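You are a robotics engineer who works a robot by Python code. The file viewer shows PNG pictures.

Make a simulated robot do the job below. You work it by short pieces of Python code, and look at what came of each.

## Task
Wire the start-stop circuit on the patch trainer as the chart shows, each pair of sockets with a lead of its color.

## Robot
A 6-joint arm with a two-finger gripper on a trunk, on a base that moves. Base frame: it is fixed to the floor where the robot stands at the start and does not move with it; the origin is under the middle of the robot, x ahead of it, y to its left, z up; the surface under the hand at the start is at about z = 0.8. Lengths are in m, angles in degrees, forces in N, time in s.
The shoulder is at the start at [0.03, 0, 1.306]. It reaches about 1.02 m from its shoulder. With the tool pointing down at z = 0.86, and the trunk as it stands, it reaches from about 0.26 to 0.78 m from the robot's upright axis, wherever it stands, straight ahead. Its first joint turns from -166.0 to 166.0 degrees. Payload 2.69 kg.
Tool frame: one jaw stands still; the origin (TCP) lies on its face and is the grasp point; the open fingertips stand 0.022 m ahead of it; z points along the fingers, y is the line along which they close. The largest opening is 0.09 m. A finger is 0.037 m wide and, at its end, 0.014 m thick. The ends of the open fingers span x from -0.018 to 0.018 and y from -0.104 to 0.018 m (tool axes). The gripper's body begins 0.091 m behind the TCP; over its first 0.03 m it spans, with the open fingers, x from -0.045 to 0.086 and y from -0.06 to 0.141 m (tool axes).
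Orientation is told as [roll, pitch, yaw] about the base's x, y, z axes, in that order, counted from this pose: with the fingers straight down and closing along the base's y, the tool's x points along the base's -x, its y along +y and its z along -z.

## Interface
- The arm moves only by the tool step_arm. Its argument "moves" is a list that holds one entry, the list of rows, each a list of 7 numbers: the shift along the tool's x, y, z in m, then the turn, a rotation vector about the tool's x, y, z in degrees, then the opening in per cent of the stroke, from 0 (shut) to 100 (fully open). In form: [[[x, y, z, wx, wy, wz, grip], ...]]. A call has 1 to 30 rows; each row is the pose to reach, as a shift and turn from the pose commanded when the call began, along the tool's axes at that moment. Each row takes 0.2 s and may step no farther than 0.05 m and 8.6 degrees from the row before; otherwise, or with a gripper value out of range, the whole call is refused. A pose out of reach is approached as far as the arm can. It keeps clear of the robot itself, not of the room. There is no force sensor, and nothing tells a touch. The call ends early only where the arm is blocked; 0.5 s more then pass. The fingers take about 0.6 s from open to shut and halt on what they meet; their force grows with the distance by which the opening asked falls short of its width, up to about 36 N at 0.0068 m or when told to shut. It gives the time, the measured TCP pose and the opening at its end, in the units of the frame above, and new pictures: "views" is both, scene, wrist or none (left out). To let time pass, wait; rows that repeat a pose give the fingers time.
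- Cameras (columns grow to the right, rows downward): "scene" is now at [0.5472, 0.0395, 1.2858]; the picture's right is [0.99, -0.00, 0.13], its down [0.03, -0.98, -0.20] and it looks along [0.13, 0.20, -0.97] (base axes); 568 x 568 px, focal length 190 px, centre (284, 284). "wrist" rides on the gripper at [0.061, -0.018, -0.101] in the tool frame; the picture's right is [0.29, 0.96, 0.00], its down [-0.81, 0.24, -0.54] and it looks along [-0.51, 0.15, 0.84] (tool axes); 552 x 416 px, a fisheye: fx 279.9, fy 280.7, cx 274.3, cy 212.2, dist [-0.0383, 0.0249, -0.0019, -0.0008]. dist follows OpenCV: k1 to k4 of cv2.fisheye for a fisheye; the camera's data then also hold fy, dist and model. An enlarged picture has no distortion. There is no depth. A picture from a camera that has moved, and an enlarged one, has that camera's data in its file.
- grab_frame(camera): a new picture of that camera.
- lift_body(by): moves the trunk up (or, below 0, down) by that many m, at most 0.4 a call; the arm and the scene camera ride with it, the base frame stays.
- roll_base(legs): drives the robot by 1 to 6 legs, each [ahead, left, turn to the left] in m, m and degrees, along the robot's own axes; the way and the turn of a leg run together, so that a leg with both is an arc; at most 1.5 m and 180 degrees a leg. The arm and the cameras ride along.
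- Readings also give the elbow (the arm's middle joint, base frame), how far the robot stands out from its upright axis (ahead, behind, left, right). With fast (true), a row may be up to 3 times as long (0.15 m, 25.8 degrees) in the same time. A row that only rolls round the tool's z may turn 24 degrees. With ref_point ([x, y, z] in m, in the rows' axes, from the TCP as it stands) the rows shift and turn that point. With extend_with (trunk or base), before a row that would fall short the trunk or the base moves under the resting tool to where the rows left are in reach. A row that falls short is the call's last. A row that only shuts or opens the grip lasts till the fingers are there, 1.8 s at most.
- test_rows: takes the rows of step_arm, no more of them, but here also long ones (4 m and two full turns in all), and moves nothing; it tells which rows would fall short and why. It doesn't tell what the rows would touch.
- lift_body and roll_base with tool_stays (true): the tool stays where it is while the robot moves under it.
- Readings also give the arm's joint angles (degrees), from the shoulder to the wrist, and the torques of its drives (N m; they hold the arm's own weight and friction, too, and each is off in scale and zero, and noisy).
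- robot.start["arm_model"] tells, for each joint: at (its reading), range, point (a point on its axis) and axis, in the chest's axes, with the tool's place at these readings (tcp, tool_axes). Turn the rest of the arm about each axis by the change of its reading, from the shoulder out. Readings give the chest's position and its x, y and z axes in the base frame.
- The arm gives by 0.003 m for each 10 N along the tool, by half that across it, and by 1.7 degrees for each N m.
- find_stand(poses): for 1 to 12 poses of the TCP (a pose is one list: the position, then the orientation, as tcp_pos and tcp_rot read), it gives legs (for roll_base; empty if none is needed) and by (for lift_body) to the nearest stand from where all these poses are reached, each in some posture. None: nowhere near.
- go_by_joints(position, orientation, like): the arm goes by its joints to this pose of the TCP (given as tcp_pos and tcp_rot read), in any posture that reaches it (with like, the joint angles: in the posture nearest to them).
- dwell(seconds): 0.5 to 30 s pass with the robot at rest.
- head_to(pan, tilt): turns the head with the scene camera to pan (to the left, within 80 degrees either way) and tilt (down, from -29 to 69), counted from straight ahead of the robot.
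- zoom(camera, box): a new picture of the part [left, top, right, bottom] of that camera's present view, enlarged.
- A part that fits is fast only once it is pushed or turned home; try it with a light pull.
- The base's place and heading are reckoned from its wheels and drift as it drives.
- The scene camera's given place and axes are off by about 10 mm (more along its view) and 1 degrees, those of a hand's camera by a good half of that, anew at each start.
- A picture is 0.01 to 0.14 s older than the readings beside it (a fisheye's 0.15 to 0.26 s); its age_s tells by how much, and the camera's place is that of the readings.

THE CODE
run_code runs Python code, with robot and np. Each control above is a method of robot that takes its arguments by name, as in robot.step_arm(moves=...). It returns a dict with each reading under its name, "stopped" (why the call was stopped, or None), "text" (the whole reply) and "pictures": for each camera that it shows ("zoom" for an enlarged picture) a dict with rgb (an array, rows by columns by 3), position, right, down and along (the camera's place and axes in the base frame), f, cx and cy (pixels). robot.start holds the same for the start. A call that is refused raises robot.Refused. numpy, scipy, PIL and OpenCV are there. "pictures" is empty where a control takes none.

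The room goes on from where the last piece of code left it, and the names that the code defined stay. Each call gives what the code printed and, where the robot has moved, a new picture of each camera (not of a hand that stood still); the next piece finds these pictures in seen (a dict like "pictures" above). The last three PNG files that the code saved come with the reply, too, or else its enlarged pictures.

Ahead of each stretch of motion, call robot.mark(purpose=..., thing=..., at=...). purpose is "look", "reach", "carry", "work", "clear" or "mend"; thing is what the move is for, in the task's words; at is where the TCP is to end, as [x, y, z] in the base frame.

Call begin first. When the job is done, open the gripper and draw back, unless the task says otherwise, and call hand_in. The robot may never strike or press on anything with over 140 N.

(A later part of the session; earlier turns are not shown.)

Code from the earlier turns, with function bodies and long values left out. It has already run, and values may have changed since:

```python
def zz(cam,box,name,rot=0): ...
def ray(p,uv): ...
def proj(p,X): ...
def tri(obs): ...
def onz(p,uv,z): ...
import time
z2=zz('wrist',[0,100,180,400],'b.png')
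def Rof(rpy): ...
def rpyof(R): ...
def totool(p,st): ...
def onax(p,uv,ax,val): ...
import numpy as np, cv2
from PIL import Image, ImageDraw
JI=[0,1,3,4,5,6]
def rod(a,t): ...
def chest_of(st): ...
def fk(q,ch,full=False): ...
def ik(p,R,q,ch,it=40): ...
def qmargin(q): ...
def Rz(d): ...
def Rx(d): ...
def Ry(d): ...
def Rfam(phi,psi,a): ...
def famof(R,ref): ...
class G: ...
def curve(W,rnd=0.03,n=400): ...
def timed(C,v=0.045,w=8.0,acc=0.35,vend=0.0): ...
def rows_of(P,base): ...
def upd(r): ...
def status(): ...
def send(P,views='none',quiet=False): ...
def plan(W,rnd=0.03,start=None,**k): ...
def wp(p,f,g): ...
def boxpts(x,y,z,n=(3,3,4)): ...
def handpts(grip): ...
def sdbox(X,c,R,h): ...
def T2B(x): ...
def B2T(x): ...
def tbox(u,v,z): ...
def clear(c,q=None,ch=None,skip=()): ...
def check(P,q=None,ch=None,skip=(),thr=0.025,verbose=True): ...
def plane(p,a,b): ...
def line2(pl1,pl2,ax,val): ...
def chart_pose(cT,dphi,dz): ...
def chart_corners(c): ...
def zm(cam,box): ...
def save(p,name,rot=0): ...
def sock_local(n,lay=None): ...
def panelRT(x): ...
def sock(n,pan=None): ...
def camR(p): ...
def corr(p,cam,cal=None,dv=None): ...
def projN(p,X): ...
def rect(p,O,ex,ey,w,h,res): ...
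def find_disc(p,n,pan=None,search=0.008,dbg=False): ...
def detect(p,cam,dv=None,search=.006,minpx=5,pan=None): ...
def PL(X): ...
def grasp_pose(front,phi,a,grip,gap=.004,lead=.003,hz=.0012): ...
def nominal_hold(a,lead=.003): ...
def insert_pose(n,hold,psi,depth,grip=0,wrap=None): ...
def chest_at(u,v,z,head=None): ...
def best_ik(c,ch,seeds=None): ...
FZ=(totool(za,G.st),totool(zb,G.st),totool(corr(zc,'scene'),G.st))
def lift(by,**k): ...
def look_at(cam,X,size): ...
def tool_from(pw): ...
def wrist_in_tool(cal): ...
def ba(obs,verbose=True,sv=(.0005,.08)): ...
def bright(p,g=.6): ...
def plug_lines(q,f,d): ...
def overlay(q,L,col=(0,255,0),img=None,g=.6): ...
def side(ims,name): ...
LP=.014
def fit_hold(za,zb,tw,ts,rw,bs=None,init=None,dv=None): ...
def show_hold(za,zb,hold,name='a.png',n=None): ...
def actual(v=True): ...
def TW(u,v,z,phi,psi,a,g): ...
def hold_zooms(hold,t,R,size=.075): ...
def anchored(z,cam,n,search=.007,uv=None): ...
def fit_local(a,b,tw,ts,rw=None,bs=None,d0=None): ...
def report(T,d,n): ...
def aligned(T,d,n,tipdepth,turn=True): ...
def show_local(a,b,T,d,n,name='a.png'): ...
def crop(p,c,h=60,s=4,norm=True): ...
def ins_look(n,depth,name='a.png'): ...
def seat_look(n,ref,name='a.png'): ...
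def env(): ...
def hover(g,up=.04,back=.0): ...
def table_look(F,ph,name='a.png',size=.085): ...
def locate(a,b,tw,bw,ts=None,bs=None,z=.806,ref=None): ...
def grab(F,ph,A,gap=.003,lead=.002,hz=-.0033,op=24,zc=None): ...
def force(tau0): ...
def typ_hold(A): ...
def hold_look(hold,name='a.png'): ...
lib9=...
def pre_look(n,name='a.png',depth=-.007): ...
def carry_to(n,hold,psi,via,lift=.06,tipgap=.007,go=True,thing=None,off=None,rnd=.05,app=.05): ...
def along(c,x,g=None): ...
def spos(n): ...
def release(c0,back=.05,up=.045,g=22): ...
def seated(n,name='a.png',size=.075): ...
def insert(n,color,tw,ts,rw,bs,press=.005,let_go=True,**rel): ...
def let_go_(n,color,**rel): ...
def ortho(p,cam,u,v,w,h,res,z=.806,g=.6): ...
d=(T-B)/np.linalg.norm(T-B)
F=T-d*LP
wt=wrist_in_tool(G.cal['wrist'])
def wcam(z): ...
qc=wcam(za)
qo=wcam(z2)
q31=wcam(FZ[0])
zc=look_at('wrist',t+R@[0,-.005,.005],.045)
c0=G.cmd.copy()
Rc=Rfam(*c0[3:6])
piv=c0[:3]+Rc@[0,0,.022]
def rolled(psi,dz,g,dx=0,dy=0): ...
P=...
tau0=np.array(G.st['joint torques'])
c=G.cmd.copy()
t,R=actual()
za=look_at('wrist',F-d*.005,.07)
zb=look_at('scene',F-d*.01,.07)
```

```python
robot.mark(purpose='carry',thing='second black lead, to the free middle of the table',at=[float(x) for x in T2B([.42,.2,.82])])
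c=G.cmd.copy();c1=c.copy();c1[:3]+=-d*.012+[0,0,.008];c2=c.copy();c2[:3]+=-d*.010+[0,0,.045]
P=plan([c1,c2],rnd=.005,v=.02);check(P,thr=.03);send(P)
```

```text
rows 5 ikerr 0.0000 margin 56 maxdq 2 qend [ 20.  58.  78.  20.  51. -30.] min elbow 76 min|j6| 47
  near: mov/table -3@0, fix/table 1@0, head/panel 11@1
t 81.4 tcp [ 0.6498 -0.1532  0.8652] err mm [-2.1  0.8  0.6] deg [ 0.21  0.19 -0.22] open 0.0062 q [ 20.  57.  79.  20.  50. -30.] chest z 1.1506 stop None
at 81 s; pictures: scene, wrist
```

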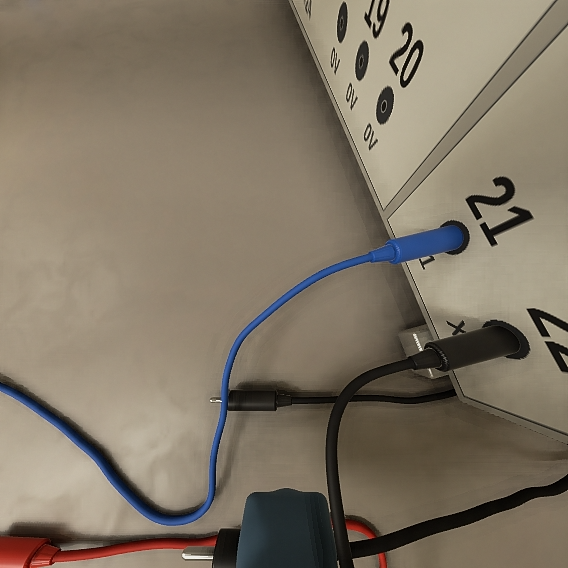

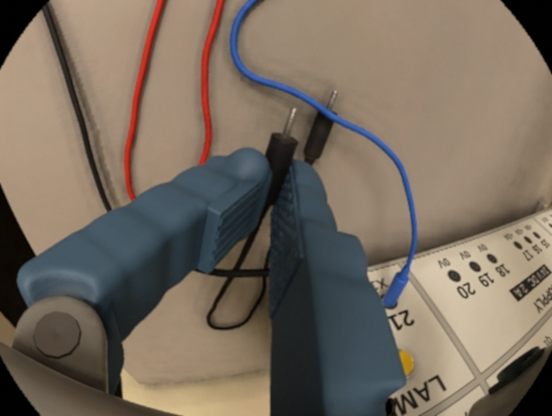

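```python
ps=G.cmd[4];f0=G.cmd[3]-G.th
P=plan([TW(.47,-.25,.885,f0,ps,90,0),TW(.39,-.21,.97,f0-5,ps,90,0),TW(.39,-.16,1.08,f0-12,ps,90,0)],rnd=.04,v=.035)
check(P,thr=.03);send(P)
```

```text
rows 14 ikerr 0.0000 margin 21 maxdq 7 qend [ 22.   9. 126.  21.  49. -21.] min elbow 80 min|j6| 37
  near: head/panel 21@0
t 84.7 tcp [ 0.4105 -0.0813  1.0823] err mm [-2.9  1.3  2.3] deg [-0.09  0.44  0.08] open 0.0062 q [ 22.   8. 126.  21.  49. -21.] chest z 1.1497 stop None
at 85 s; pictures: scene, wrist
```

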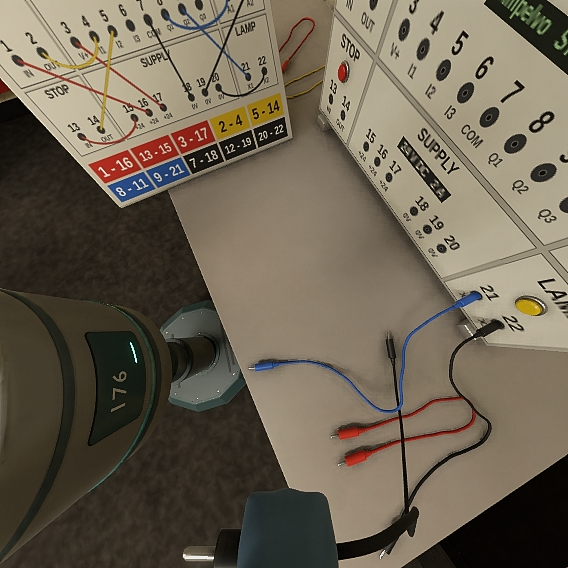

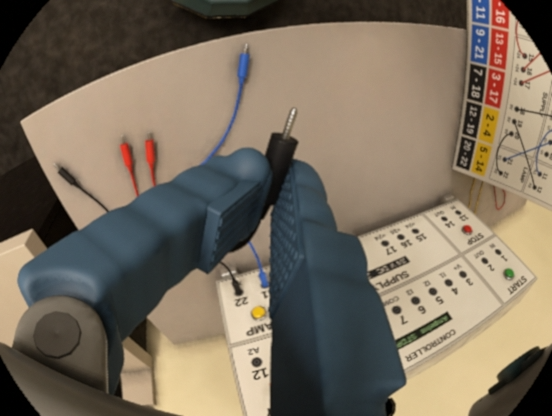

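```python
za=zm('scene',[320,290,500,470]);zb=zm('scene',[340,428,480,568]);side([bright(za,.7),bright(zb,.7)],'a.png')
q=corr(za,'scene')
S=corr(robot.grab_frame(camera='scene')['pictures']['scene'],'scene')
for uv in[(389,333),(392,360),(400,410),(248,370),(280,364),(380,556)]: print(B2T(onz(S,uv,.806)))
```

```text
[ 0.5916 -0.1735  0.806 ]
[ 0.5707 -0.2148  0.806 ]
[ 0.5388 -0.2867  0.806 ]
[ 0.3349 -0.1175  0.806 ]
[ 0.3898 -0.1335  0.806 ]
[ 0.4063 -0.4313  0.806 ]
at 85 s; pictures: a.png
```

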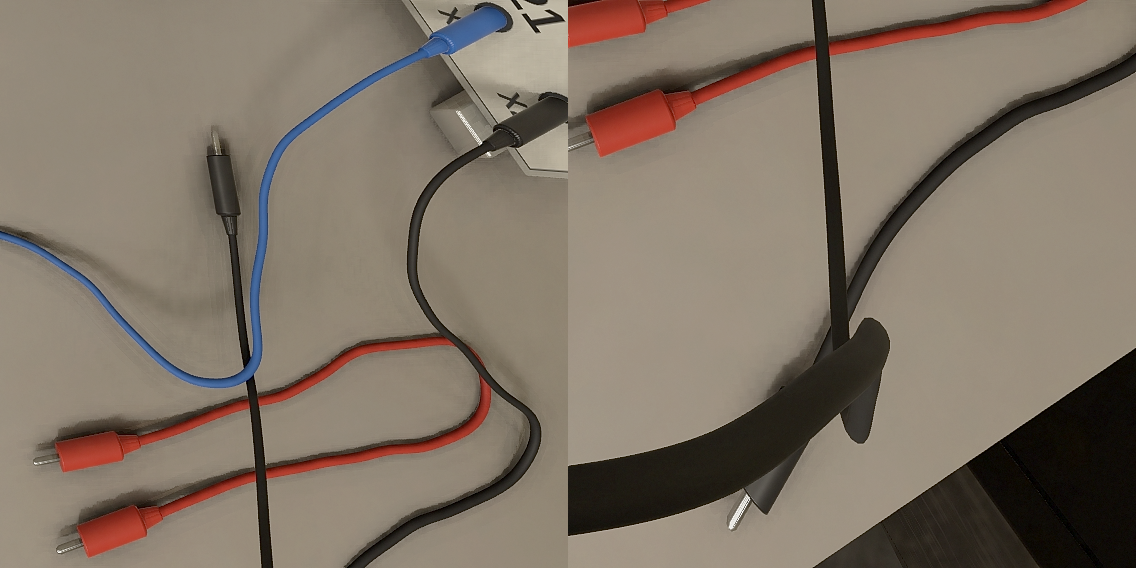

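```python
P=plan([TW(.42,-.20,1.2,f0-20,-10,90,0),TW(.47,-.19,1.33,f0-32,-6,90,0)],rnd=.04,v=.028)
Q=check(P,thr=.04)[0];print(np.round(Q[::4][:,JI]));assert qmargin(Q[-1])>8
send(P)
za=zm('scene',[250,280,530,560]);save(za,'a.png')
```

```text
rows 12 ikerr 0.0000 margin 22 maxdq 5 qend [15.  8. 85.  6. 85. 20.] min elbow 85 min|j6| 50
  near: 
[[ 22.   9. 125.  20.  50. -20.]
 [ 21.   5. 112.  12.  63.  -4.]
 [ 17.   6.  94.   7.  78.  13.]]
t 87.9 tcp [ 0.4961 -0.0963  1.3323] err mm [-1.5  0.5  2.3] deg [-0.02  0.14  0.08] open 0.0062 q [14.  7. 86.  6. 85. 20.] chest z 1.1497 stop None
at 88 s; pictures: scene, wrist, a.png
```

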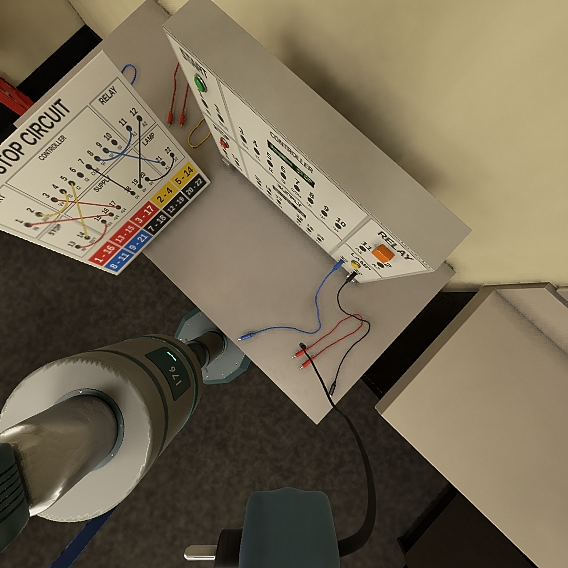

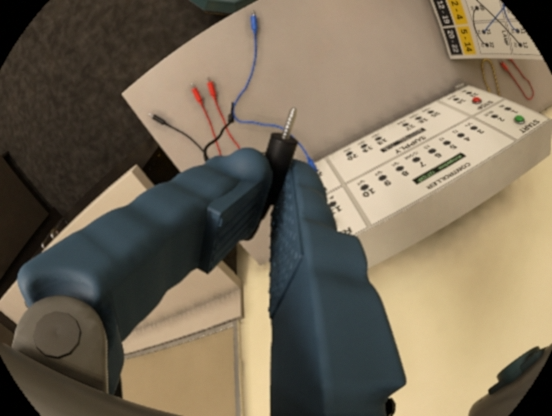

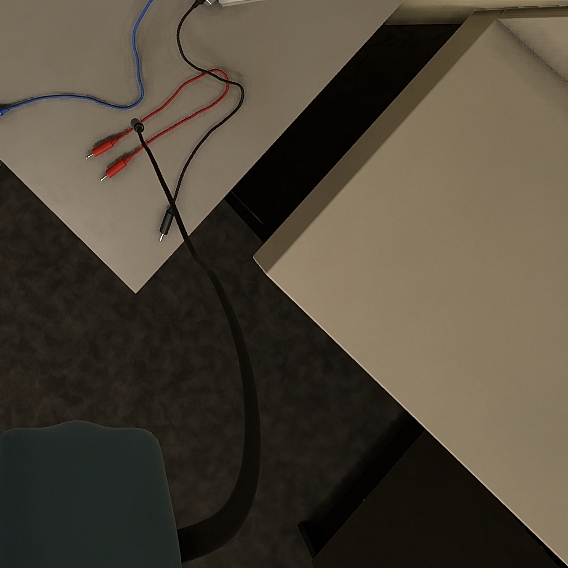

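```python
Sx=corr(seen['scene'],'scene');Wx=corr(seen['wrist'],'wrist')
X,e=tri([(Sx,(302,346)),(Wx,(233,110))]);print(B2T(X),e,B2T(G.p))
# the same grip as on the table: the hand's roll must be back at -16 when the plug is set down
zlow=G.chart_dummy=None
W=[TW(.54,-.03,1.31,118,-10,90,0),TW(.575,.055,1.27,108,-14,90,0),TW(.555,.06,1.215,104,-16,90,0),TW(.42,.055,1.08,98,-16,90,0),TW(.375,.11,.97,95,-16,90,0),TW(.385,.21,.86,92,-16,90,0),TW(.39,.215,.835,92,-16,90,0)]
P=plan(W,rnd=.03,v=.03)
Q=check(P,thr=.05)[0];print(np.round(Q[::4][:,JI]))
```

```text
[ 0.4832 -0.2348  0.9586] [0.0055, 0.0055] [ 0.4686 -0.1892  1.3323]
rows 30 ikerr 0.0000 margin -84 maxdq 37 qend [ -47.   41.  134. -132.   12.  256.] min elbow 86 min|j6| 6
  near: mov/table 9@29, fix/table 14@29
[[  14.    8.   86.    6.   84.   22.]
 [   1.    7.   88.    6.   79.   44.]
 [ -12.   10.   90.    5.   69.   67.]
 [ -17.    7.  109.    3.   49.   82.]
 [ -19.    2.  129.    1.   33.   88.]
 [ -27.    7.  143.  -10.   15.  109.]
 [ -39.   24.  143. -100.    7.  214.]
 [ -47.   39.  135. -131.   12.  254.]]
at 88 s; pictures: none, as the robot has not moved
```

```python
time.sleep(2)
G.fr_t=None
za=look_at('wrist',X,.16);zb=look_at('scene',X,.16);side([bright(za,.7),bright(zb,.7)],'a.png')
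```

```text
at 92 s; pictures: a.png
```

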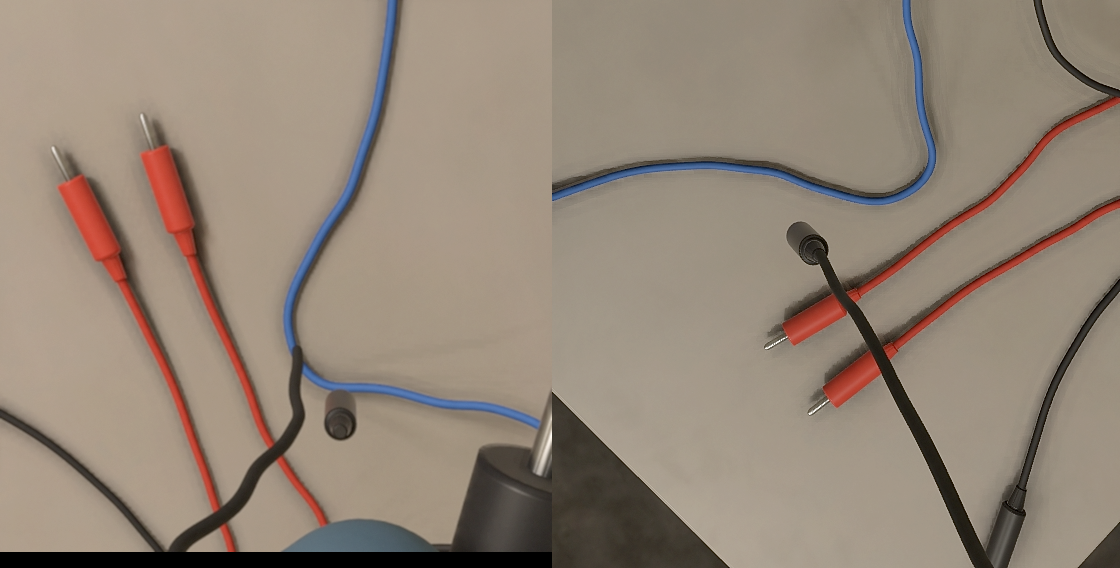

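```python
b=corr(zb,'scene');o,dd=ray(b,(261,247));Z=.012*zb['f']/29;X=o+dd*Z/(dd@b['along']);print(B2T(X),zb['f'])
print(B2T(tri([(b,(261,247)),(corr(za,'wrist'),(340,425))])[0]))
```

```text
[ 0.4828 -0.2269  0.9217] 1138.1
[ 0.4992 -0.2153  1.0437]
at 92 s; pictures: none, as the robot has not moved
```

```python
W=[TW(.54,-.03,1.31,122,-3,90,0),TW(.59,.07,1.275,112,0,90,0),TW(.575,.075,1.225,108,0,90,0),TW(.44,.07,1.09,104,0,90,0),TW(.41,.12,.97,100,0,90,0),TW(.425,.21,.865,98,0,90,0),TW(.43,.215,.8235,98,0,90,0)]
P=plan(W,rnd=.025,v=.032,acc=.25)
Q,w_,me,mm=check(P,thr=.05);print(np.round(Q[::4][:,JI]));assert me<1e-3 and mm>5
```

```text
rows 30 ikerr 0.0000 margin 18 maxdq 7 qend [-40.  45. 119.   0.  16. 111.] min elbow 77 min|j6| 16
  near: fix/table 1@29, mov/table 1@29
[[ 14.   8.  86.   5.  85.  22.]
 [  0.   9.  85.   3.  83.  42.]
 [-14.  17.  79.   1.  83.  66.]
 [-19.  18.  90.   0.  72.  81.]
 [-21.  11. 114.   0.  54.  85.]
 [-26.  17. 127.   0.  36.  94.]
 [-35.  31. 126.   0.  23. 105.]
 [-40.  44. 119.   0.  17. 111.]]
at 92 s; pictures: none, as the robot has not moved
```

```python
robot.mark(purpose='carry',thing='second black lead, to the free middle of the table',at=[float(x) for x in P[-1][:3]])
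tau0=None
send(P);actual()
```

```text
t 99.4 tcp [0.3782 0.2939 0.824 ] err mm [-2.9  0.8  0.5] deg [0.16 0.16 0.  ] open 0.0062 q [-40.  44. 120.   1.  16. 110.] chest z 1.1496 stop None
true-cmd mm [-2.  -0.4  0.2] deg [ 0.21  0.13 -0.09]
at 99 s; pictures: scene, wrist
```

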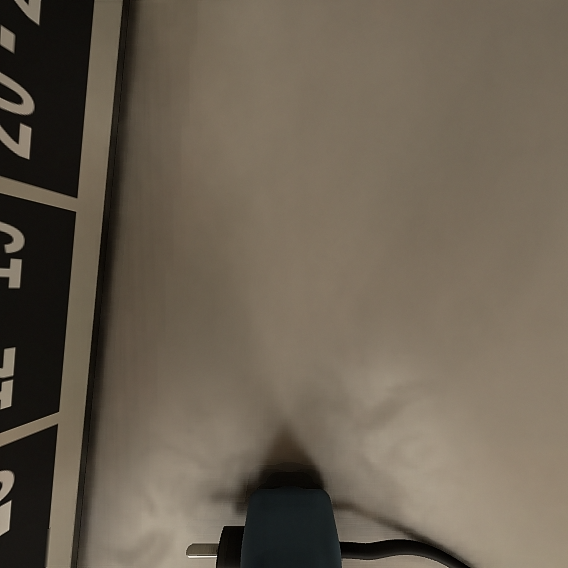

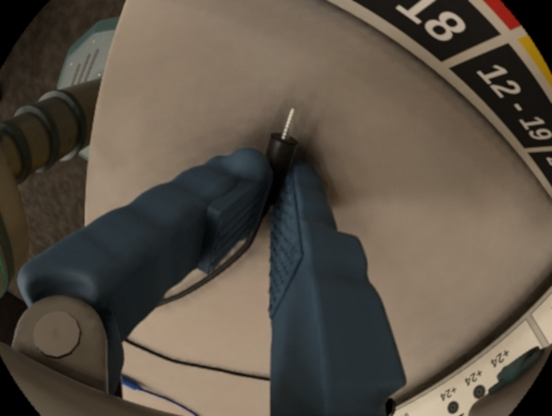

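```python
c=G.cmd.copy();c[6]=24;c1=c.copy();c1[:3]+=Rfam(*c[3:6])[:,1]*.003+[0,0,.05]
robot.mark(purpose='reach',thing='second black lead, plug for socket 19',at=[float(x) for x in T2B([.55,.03,.825])])
P=np.vstack([[c],plan([c1,TW(.49,.09,.94,70,0,45,24)],start=c,rnd=.03)])
Q,w_,me,mm=check(P,thr=.05);print(np.round(Q[::3][:,JI]));assert me<1e-3 and mm>5
send(P);actual();G.fr['scene']=robot.grab_frame(camera='scene')['pictures']['scene']
def top(u,v,w=.4,h=.4,res=.00075,name='a.png'):
    for c in('wrist','scene'):
        if getattr(G,'fr_t',None)!=(G.st['time'],): G.fr={};G.fr_t=(G.st['time'],)
        if c not in G.fr: G.fr[c]=robot.grab_frame(camera=c)['pictures'][c]
    side([ortho(G.fr[c],c,u,v,w,h,res) for c in('wrist','scene')],name)
top(.52,.08)
```

```text
rows 11 ikerr 0.0000 margin 19 maxdq 19 qend [ -2.  36. 128.  85.  44.  23.] min elbow 119 min|j6| 16
  near: fix/table 1@0, mov/table 1@0
[[-40.  45. 119.   0.  16. 110.]
 [-32.  36. 122.  23.  21.  87.]
 [-15.  34. 126.  67.  30.  42.]
 [ -3.  35. 128.  84.  43.  24.]]
t 103.2 tcp [0.4617 0.1822 0.9411] err mm [-2.1  0.4  1.1] deg [-0.   0.  -0.1] open 0.0221 q [ -2.  35. 130.  86.  44.  22.] chest z 1.15 stop None
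true-cmd mm [-3.   0.1  1.4] deg [ 0.03 -0.01 -0.08]
at 103 s; pictures: scene, wrist, a.png
```

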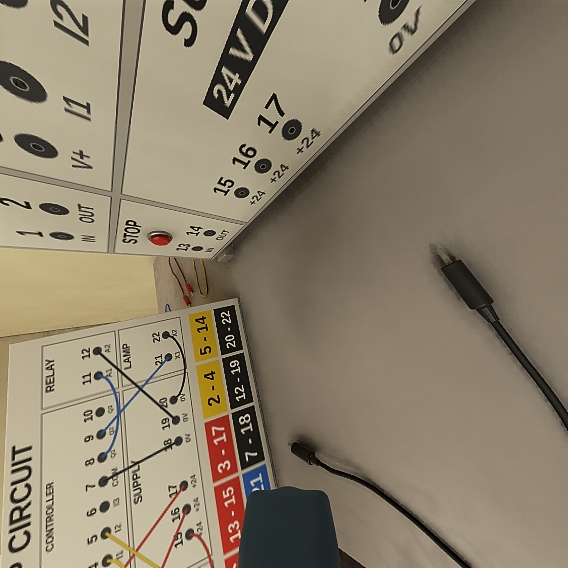

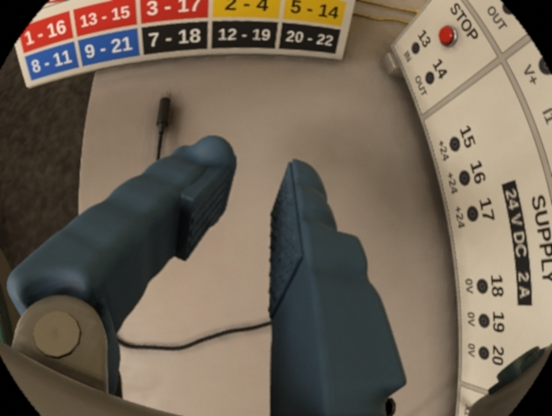

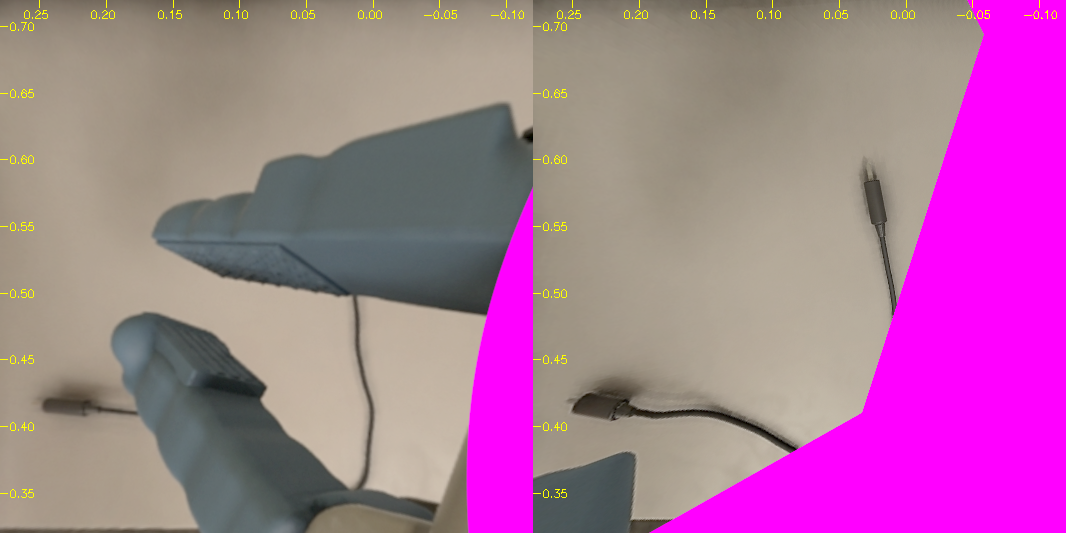

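```python
Sx=corr(G.fr['scene'],'scene')
F=onz(Sx,(452,265),.806);B=onz(Sx,(493,319),.806);print(B2T(F),np.degrees(np.arctan2(*(F-B)[1::-1]))-G.th)
for phh in(11,15,18):
    g=grasp_pose(F,phh+G.th,28,24,gap=.003,lead=.0005,hz=-.0033)
    print(phh,[np.round(q[JI]) for q in best_ik(g,G.ch) if q[5]>0],[np.round(q[JI]) for q in best_ik(hover(g),G.ch) if q[5]>0])
for n_,ps in((19,15),(19,20),(20,12),(20,18),(12,0),(9,15)):
    print(n_,ps,[np.round(q[JI]) for q in best_ik(insert_pose(n_,typ_hold(29),ps,.02),G.ch) if q[5]>0])
```

```text
[0.5827 0.0252 0.806 ] 10.442285185368608
11 [array([ -7.,  62., 132., 166.,  76.,  -4.])] [array([ -7.,  55., 136., 166.,  73.,  -3.])]
15 [array([ -4.,  62., 132., 160.,  74.,  -5.])] [array([ -4.,  55., 135., 160.,  72.,  -4.])]
18 [array([ -2.,  62., 131., 155.,  73.,  -6.])] [array([ -2.,  55., 134., 155.,  70.,  -4.])]
19 15 [array([ -3.,  54., 119., 166.,  54.,  19.])]
19 20 [array([ -1.,  54., 118., 162.,  54.,  26.])]
20 12 [array([  1.,  54., 118., 163.,  53.,  17.])]
20 18 [array([  3.,  54., 117., 158.,  53.,  24.])]
12 0 [array([ 15.,  37., 116., 147.,  36.,  17.])]
9 15 [array([ -0.,  34., 123., 159.,  39.,  27.])]
at 103 s; pictures: none, as the robot has not moved
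```

```python
ph=10.4+G.th;A=28
def turned(F,ph,dphi): return F-Rz(ph)[:,0]*.022+Rz(ph+dphi)[:,0]*.022,ph+dphi
g=grasp_pose(*turned(F,ph,5),A,24,gap=.003,lead=.0005,hz=-.0033);h=hover(g)
P=plan([h]);Q,w_,me,mm=check(P,thr=.04);assert me<1e-3 and mm>3
send(P);actual();za,zb,a,b=table_look(F,ph)
```

```text
rows 10 ikerr 0.0000 margin 5 maxdq 11 qend [ -4.  55. 135. 159.  72.  -4.] min elbow 129 min|j6| 44
  near: fix/table 37@9, mov/table 37@9
t 105.4 tcp [0.5432 0.1161 0.8643] err mm [-1.8 -0.9  1.4] deg [0.08 0.04 0.18] open 0.0221 q [ -4.  55. 136. 159.  73.  -4.] chest z 1.15 stop None
true-cmd mm [-3.5  0.1  0.3] deg [ 0.28 -0.11  0.18]
at 105 s; pictures: scene, wrist, a.png
```

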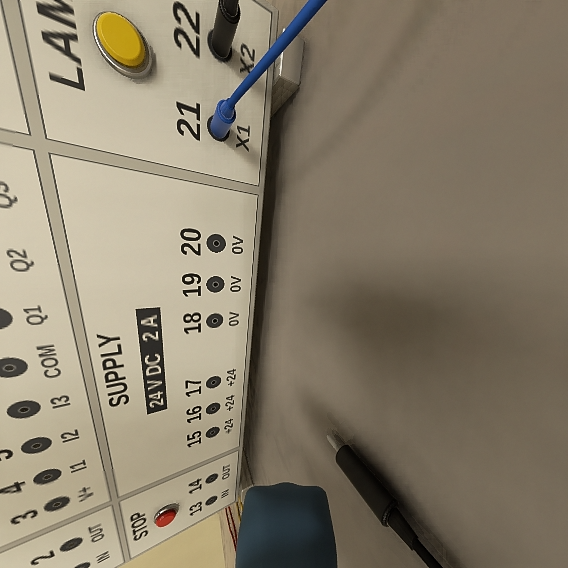

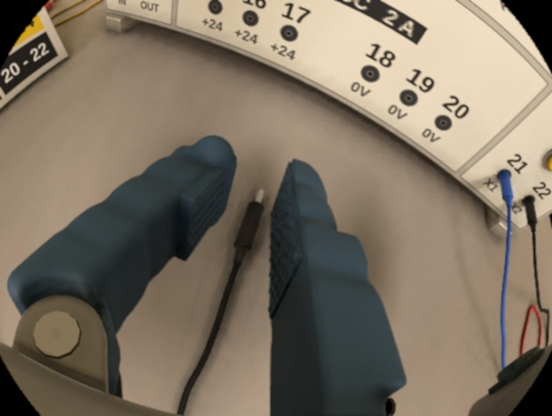

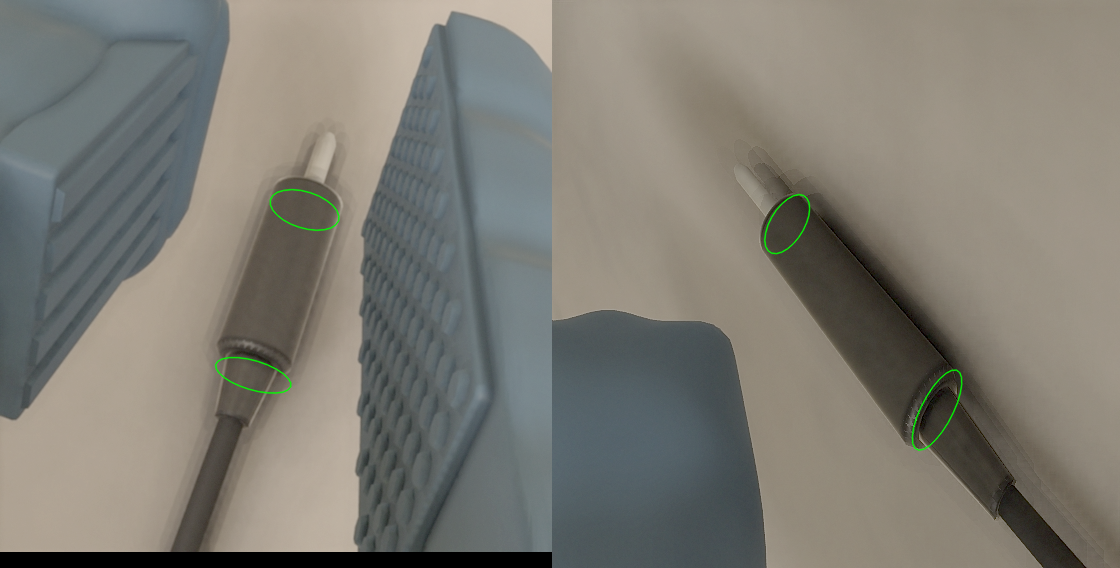

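```python
F,ph=locate(a,b,(329,134),(231,420),(186,166),(453,499))
t,R=grab(*turned(F,ph,5),A,lead=.001)
hold=typ_hold(A);za,zb=hold_look(hold)
```

```text
wrist: tip [0.599  0.0279 0.806 ] len 55.3 phi(table) 9.0 | scene: diff mm [-2.   0.3  0. ] phi 10.3 | stereo z 0.8069 0.8061
rows 7 ikerr 0.0000 margin 2 maxdq 2 qend [ -5.  62. 131. 162.  74.  -4.] min elbow 131 min|j6| 72
  near: head/table 12@4
t 107.4 tcp [0.5455 0.1209 0.8241] err mm [-3.5  0.9  1.2] deg [0.09 0.26 0.37] open 0.0096 q [ -6.  61. 132. 162.  75.  -5.] chest z 1.15 stop None
true-cmd mm [-3.7  1.2  1.9] deg [0.16 0.05 0.14]
force [-0.4  0.4  0.3]
at 108 s; pictures: scene, wrist, a.png
```

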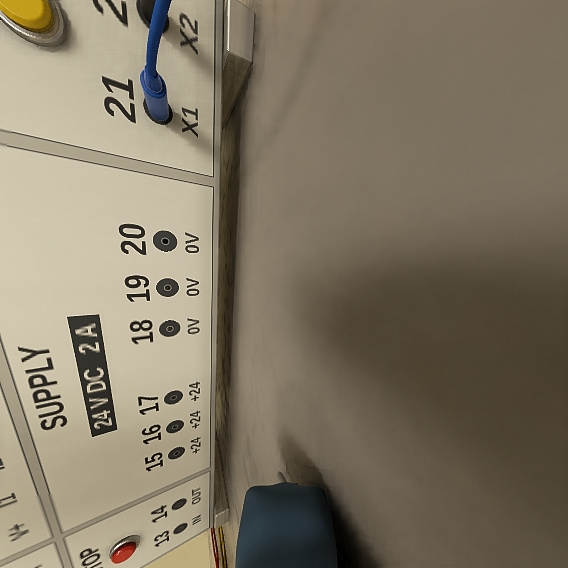

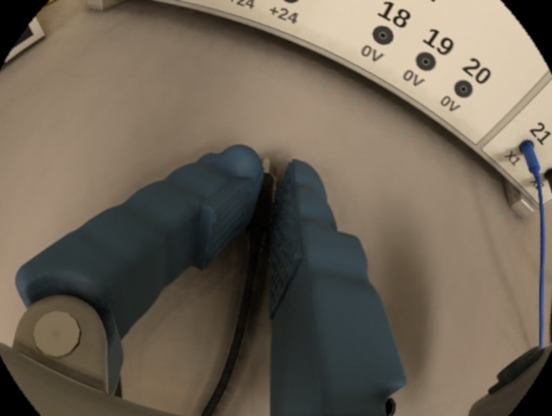

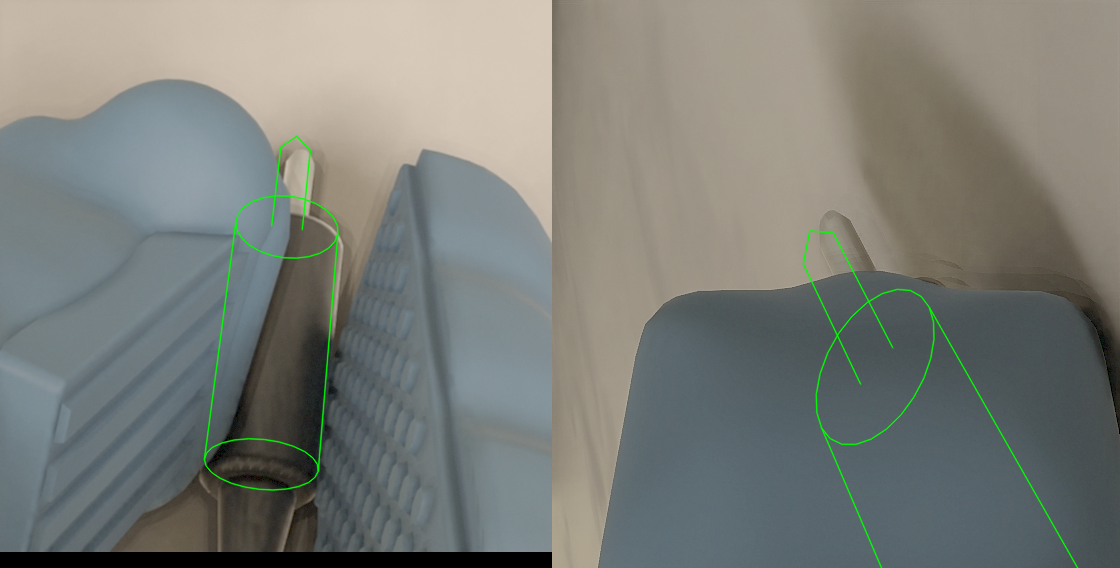

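```python
hold=fit_hold(za,zb,(300,150),(278,215),(259,484),(300,270),init=hold)
print('lead',hold[0]@hold[1]-np.array([.018,0,.022])@hold[1])
n=19
P,Q=carry_to(n,hold,24,[],lift=.035,go=False,app=.035,rnd=.025);print(np.round(Q[::2][:,JI]))
```

```text
hold f mm [-3.9 -7.6 34.7] alpha 28.9 yaw -3.2 res [ 0.7  0.7 -2.5  2.1  0.  -2.   3.3]
lead 0.0009173118113825415
rows 8 ikerr 0.0000 margin 2 maxdq 8 qend [  0.  55. 117. 157.  55.  31.] min elbow 117 min|j6| 55
  near: mov/panel 18@7, fix/panel 18@7
[[ -5.  60. 132. 162.  74.  -4.]
 [ -3.  54. 131. 160.  67.   7.]
 [ -0.  52. 126. 158.  61.  23.]
 [  0.  54. 119. 157.  56.  30.]]
at 108 s; pictures: none, as the robot has not moved
```

```python
lib9=lib9.replace('mm>5 and','mm>1.5 and');open('/workdir/lib9.py','w').write(lib9);exec(lib9)
za,zb,a,b=carry_to(n,hold,24,[],lift=.035,app=.035,rnd=.025,thing='black lead, plug for socket 19')
```

```text
rows 8 ikerr 0.0000 margin 2 maxdq 8 qend [  0.  55. 117. 157.  55.  31.] min elbow 117 min|j6| 55
  near: mov/panel 18@7, fix/panel 18@7
t 109.5 tcp [0.6709 0.0743 0.878 ] err mm [-1.3 -0.1  0.2] deg [0.05 0.24 0.2 ] open 0.0096 q [  0.  54. 118. 157.  55.  31.] chest z 1.1502 stop None
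wrist disc off mm [-1.8  0.1] inl 51; scene disc off mm [ 0.1 -0.1] inl 68;
at 110 s; pictures: scene, wrist, a.png, b.png
```

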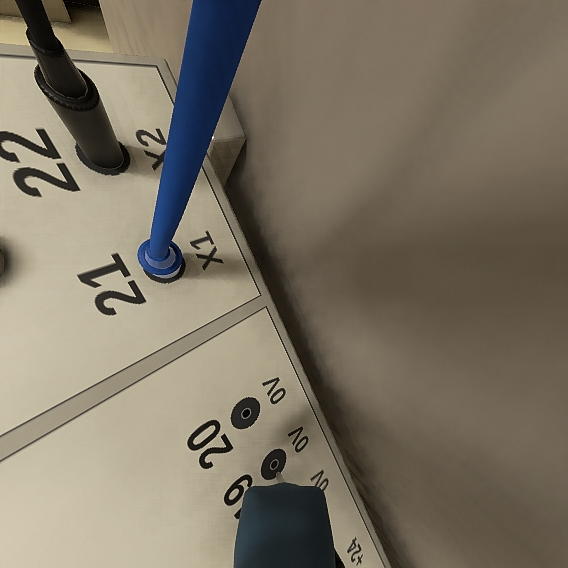

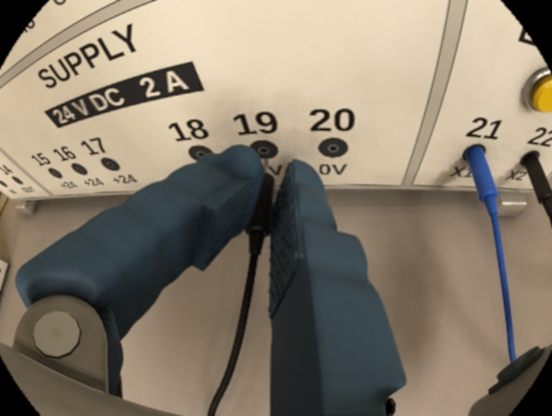

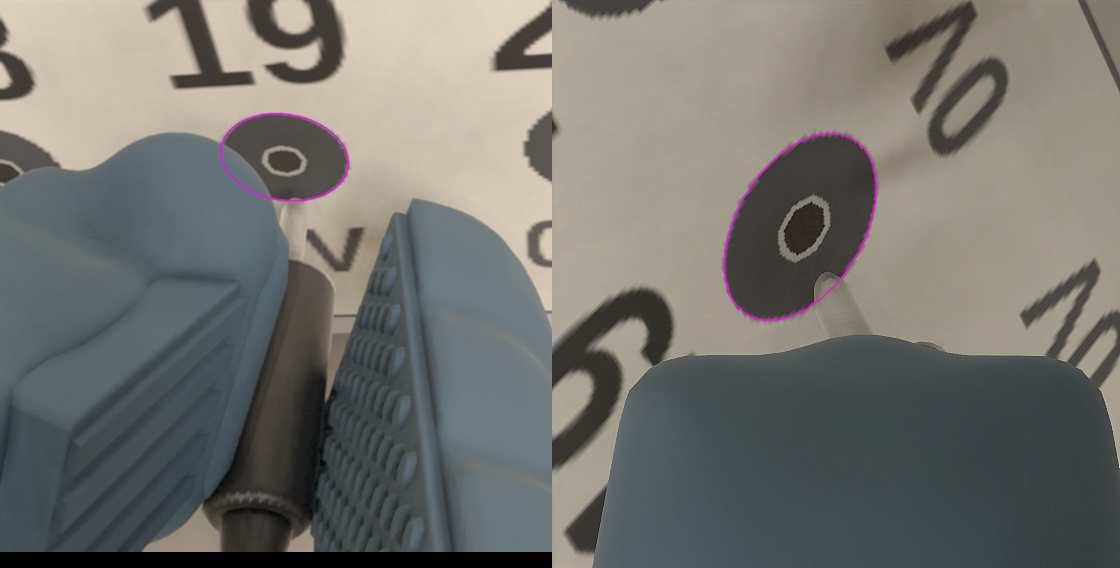

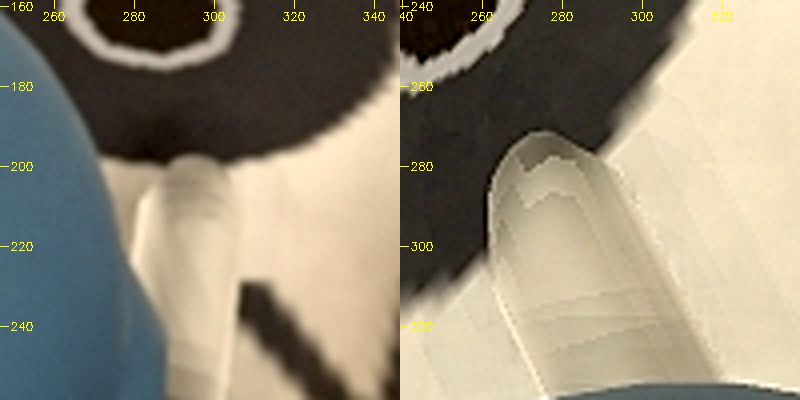

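```python
insert(19,'black',(294,200),(272,277),(258,515),(298,333))
```

```text
res [ 0.4  0.  -0.7  0.7  0.2 -0.3 -0.  -0.6  1. ]
tip: depth -7.5 left -2.3 up 0.5 mm; axis left 0.9 up -1.0 deg
fed: depth 4.1 force [ 7.3 -0.  -0.5] 0.0096
pressed: depth 14.3 force [17.8 -1.2 -4.2] 0.0091
pulled: depth 13.8 force [-3.5 -0.8  2.6]
t 115.4 tcp [0.6444 0.0513 0.9165] err mm [-2.4  1.9  0.5] deg [ 0.    0.28 -0.07] open 0.0193 q [  3.  48. 125. 155.  57.  30.] chest z 1.1499 stop None
wrist disc off mm [-1.7  0.5] inl 45; scene disc off mm [ 0.1 -0.1] inl 54;
at 115 s; pictures: scene, wrist, a.png
```

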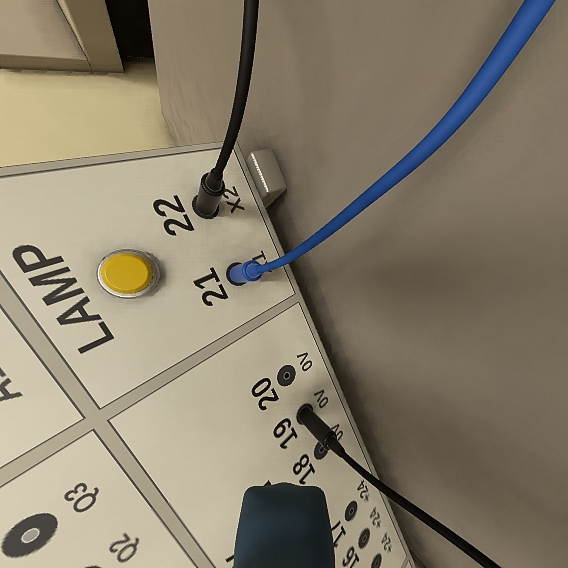

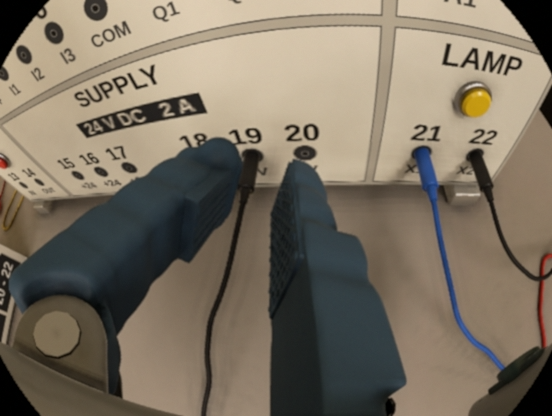

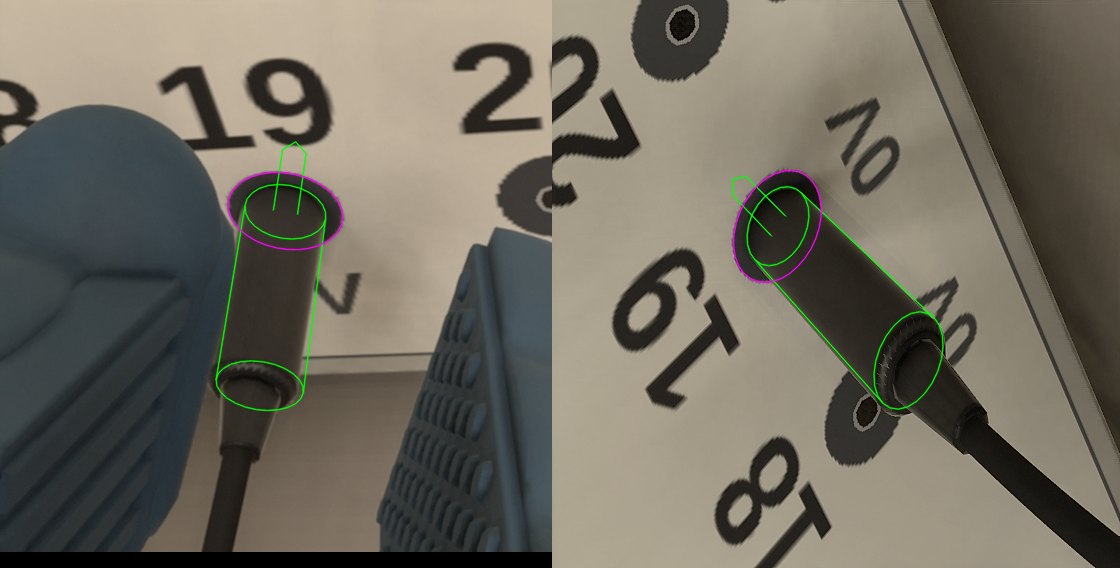

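```python
def reach(F,ph,A,via,thing,up=.04,go=True,rnd=.06,size=.1,dphi=0,minc=.008,op=24):
    g=grasp_pose(*turned(F,ph,dphi),A,op,gap=.003,lead=.001,hz=-.0033);h=hover(g,up=up)
    P=plan(via+[h],rnd=rnd);Q,w,me,mm=check(P,thr=.03)
    Qg,wg,_,mg=check([g],q=Q[-1],thr=.03,skip=(('fix','table'),('mov','table')))
    if not go: print(np.round(Q[::4][:,JI]));return P,Q
    assert me<1e-3 and mm>2 and min(v[0] for v in w.values())>minc
    robot.mark(purpose='reach',thing=thing,at=[float(x) for x in g[:3]])
    send(P);actual();return table_look(F,ph,size=size)
T=onz(S,(380,556),.806);B=onz(S,(403,524),.806);print(B2T(T),np.degrees(np.arctan2(*(T-B)[1::-1]))%360-G.th)
ph=203+G.th;F=T-Rz(ph)[:,0]*LP;A=29
za,zb,a,b=reach(F,ph,A,[TW(.5,-.15,.94,55,10,36,24),TW(.42,-.31,.92,130,0,44,24)],'black lead, plug for socket 20',up=.045,size=.12)
```

```text
[ 0.4063 -0.4313  0.806 ] 197.67831585528134
rows 29 ikerr 0.0000 margin 13 maxdq 13 qend [ 17.  73.  64. -43.  91. -32.] min elbow 58 min|j6| 54
  near: 
rows 1 ikerr 0.0000 margin 25 maxdq 5 qend [ 17.  79.  60. -43.  90. -31.] min elbow 60 min|j6| 90
  near: head/table 15@0, body/table 28@0
t 122.1 tcp [ 0.5097 -0.3149  0.868 ] err mm [-2.  -0.6 -0.1] deg [-0.04 -0.03 -0.01] open 0.0202 q [ 17.  72.  66. -43.  90. -31.] chest z 1.1508 stop None
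true-cmd mm [-3.2  0.7  0.1] deg [-0.02  0.01 -0.19]
at 122 s; pictures: scene, wrist, a.png
```

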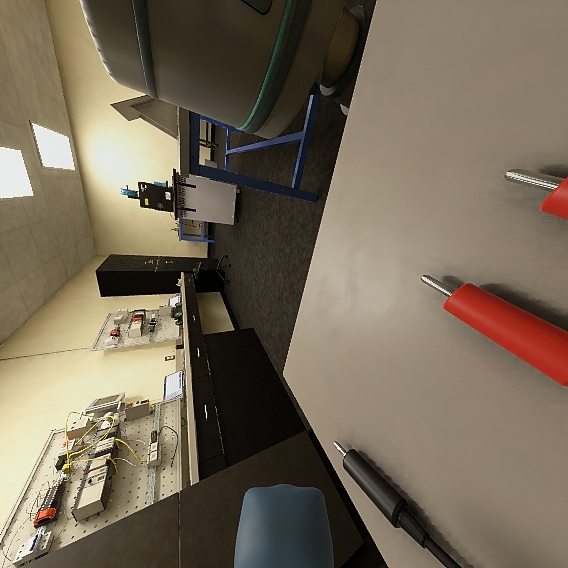

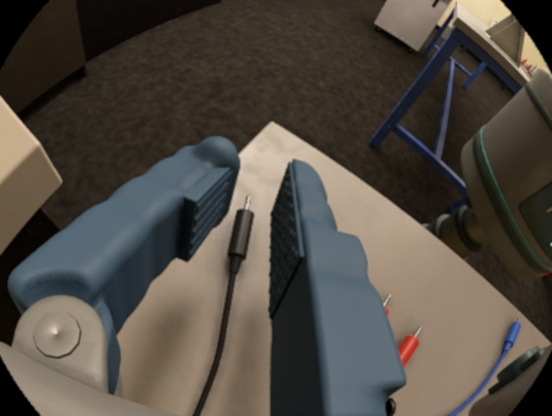

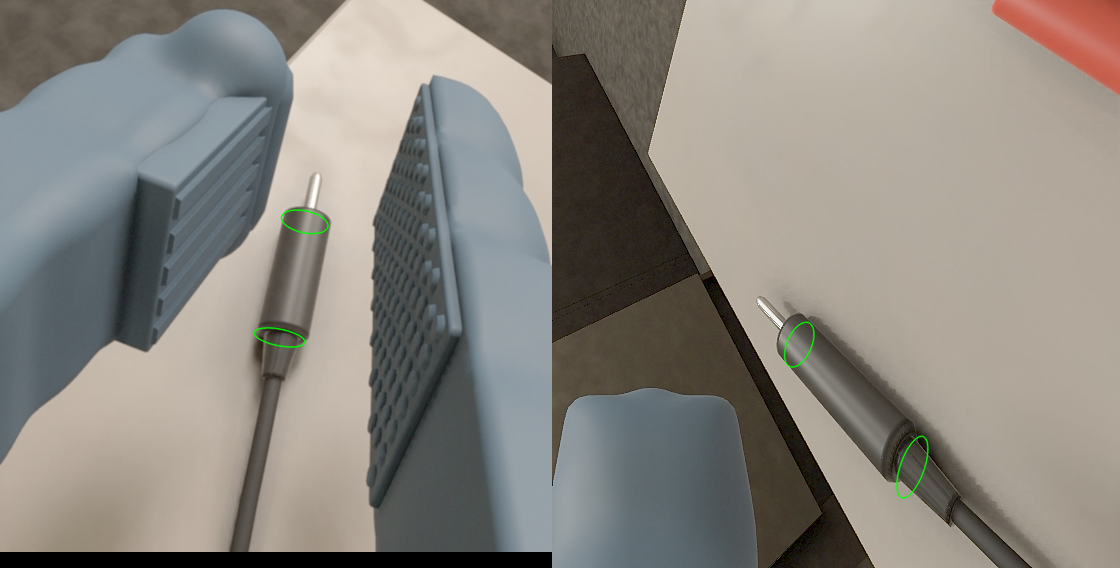

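```python
def typ_hold(A):
    f,p=nominal_hold(A,.001);up=np.array([p[2],0,-p[0]]);f=f+up*.0022;f[1]=-.008;p=p+[0,-.06,0]
    return f,p/np.linalg.norm(p)
print(typ_hold(29))
F,ph=locate(a,b,(317,174),(273,378),(208,298),(402,510))
t,R=grab(F,ph,A,lead=.001)
hold=typ_hold(A);zh=hold_look(hold,'c.png')
assert .008<G.st['opening']<.0115
n=20
za,zb,a,b=carry_to(n,hold,16,[TW(.43,-.27,.925,120,0,42,0),TW(.5,-.1,.925,50,10,34,0)],thing='black lead, plug for socket 20')
```

```text
(array([-0.0029, -0.008 ,  0.0347]), array([ 0.4839, -0.0599,  0.873 ]))
wrist: tip [ 0.4054 -0.431   0.806 ] len 55.3 phi(table) 203.0 | scene: diff mm [-1.2 -0.   0. ] phi 201.9 | stereo z 0.8055 0.8062
rows 8 ikerr 0.0000 margin 24 maxdq 3 qend [ 17.  79.  59. -43.  91. -31.] min elbow 59 min|j6| 90
  near: head/table 15@5
t 124.2 tcp [ 0.5126 -0.3154  0.8239] err mm [-2.5  1.1  0.8] deg [ 0.21  0.38 -0.41] open 0.0091 q [ 17.  78.  61. -43.  90. -31.] chest z 1.15 stop None
true-cmd mm [-1.7 -0.3  1.8] deg [ 0.13  0.4  -0.25]
force [ 0.3 -1.2 -1.2]
rows 30 ikerr 0.0000 margin 5 maxdq 12 qend [  3.  54. 117. 159.  53.  22.] min elbow 57 min|j6| 53
  near: mov/p19 17@29, mov/panel 18@29, fix/panel 19@29
t 132.4 tcp [0.6771 0.0382 0.8798] err mm [-1.7  0.9  1. ] deg [ 0.06  0.14 -0.06] open 0.0091 q [  3.  53. 118. 159.  53.  22.] chest z 1.1492 stop None
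wrist disc off mm [-0.5  0.8] inl 51; scene disc off mm [ 0.1 -0. ] inl 67;
at 132 s; pictures: scene, wrist, c.png, a.png, b.png
```

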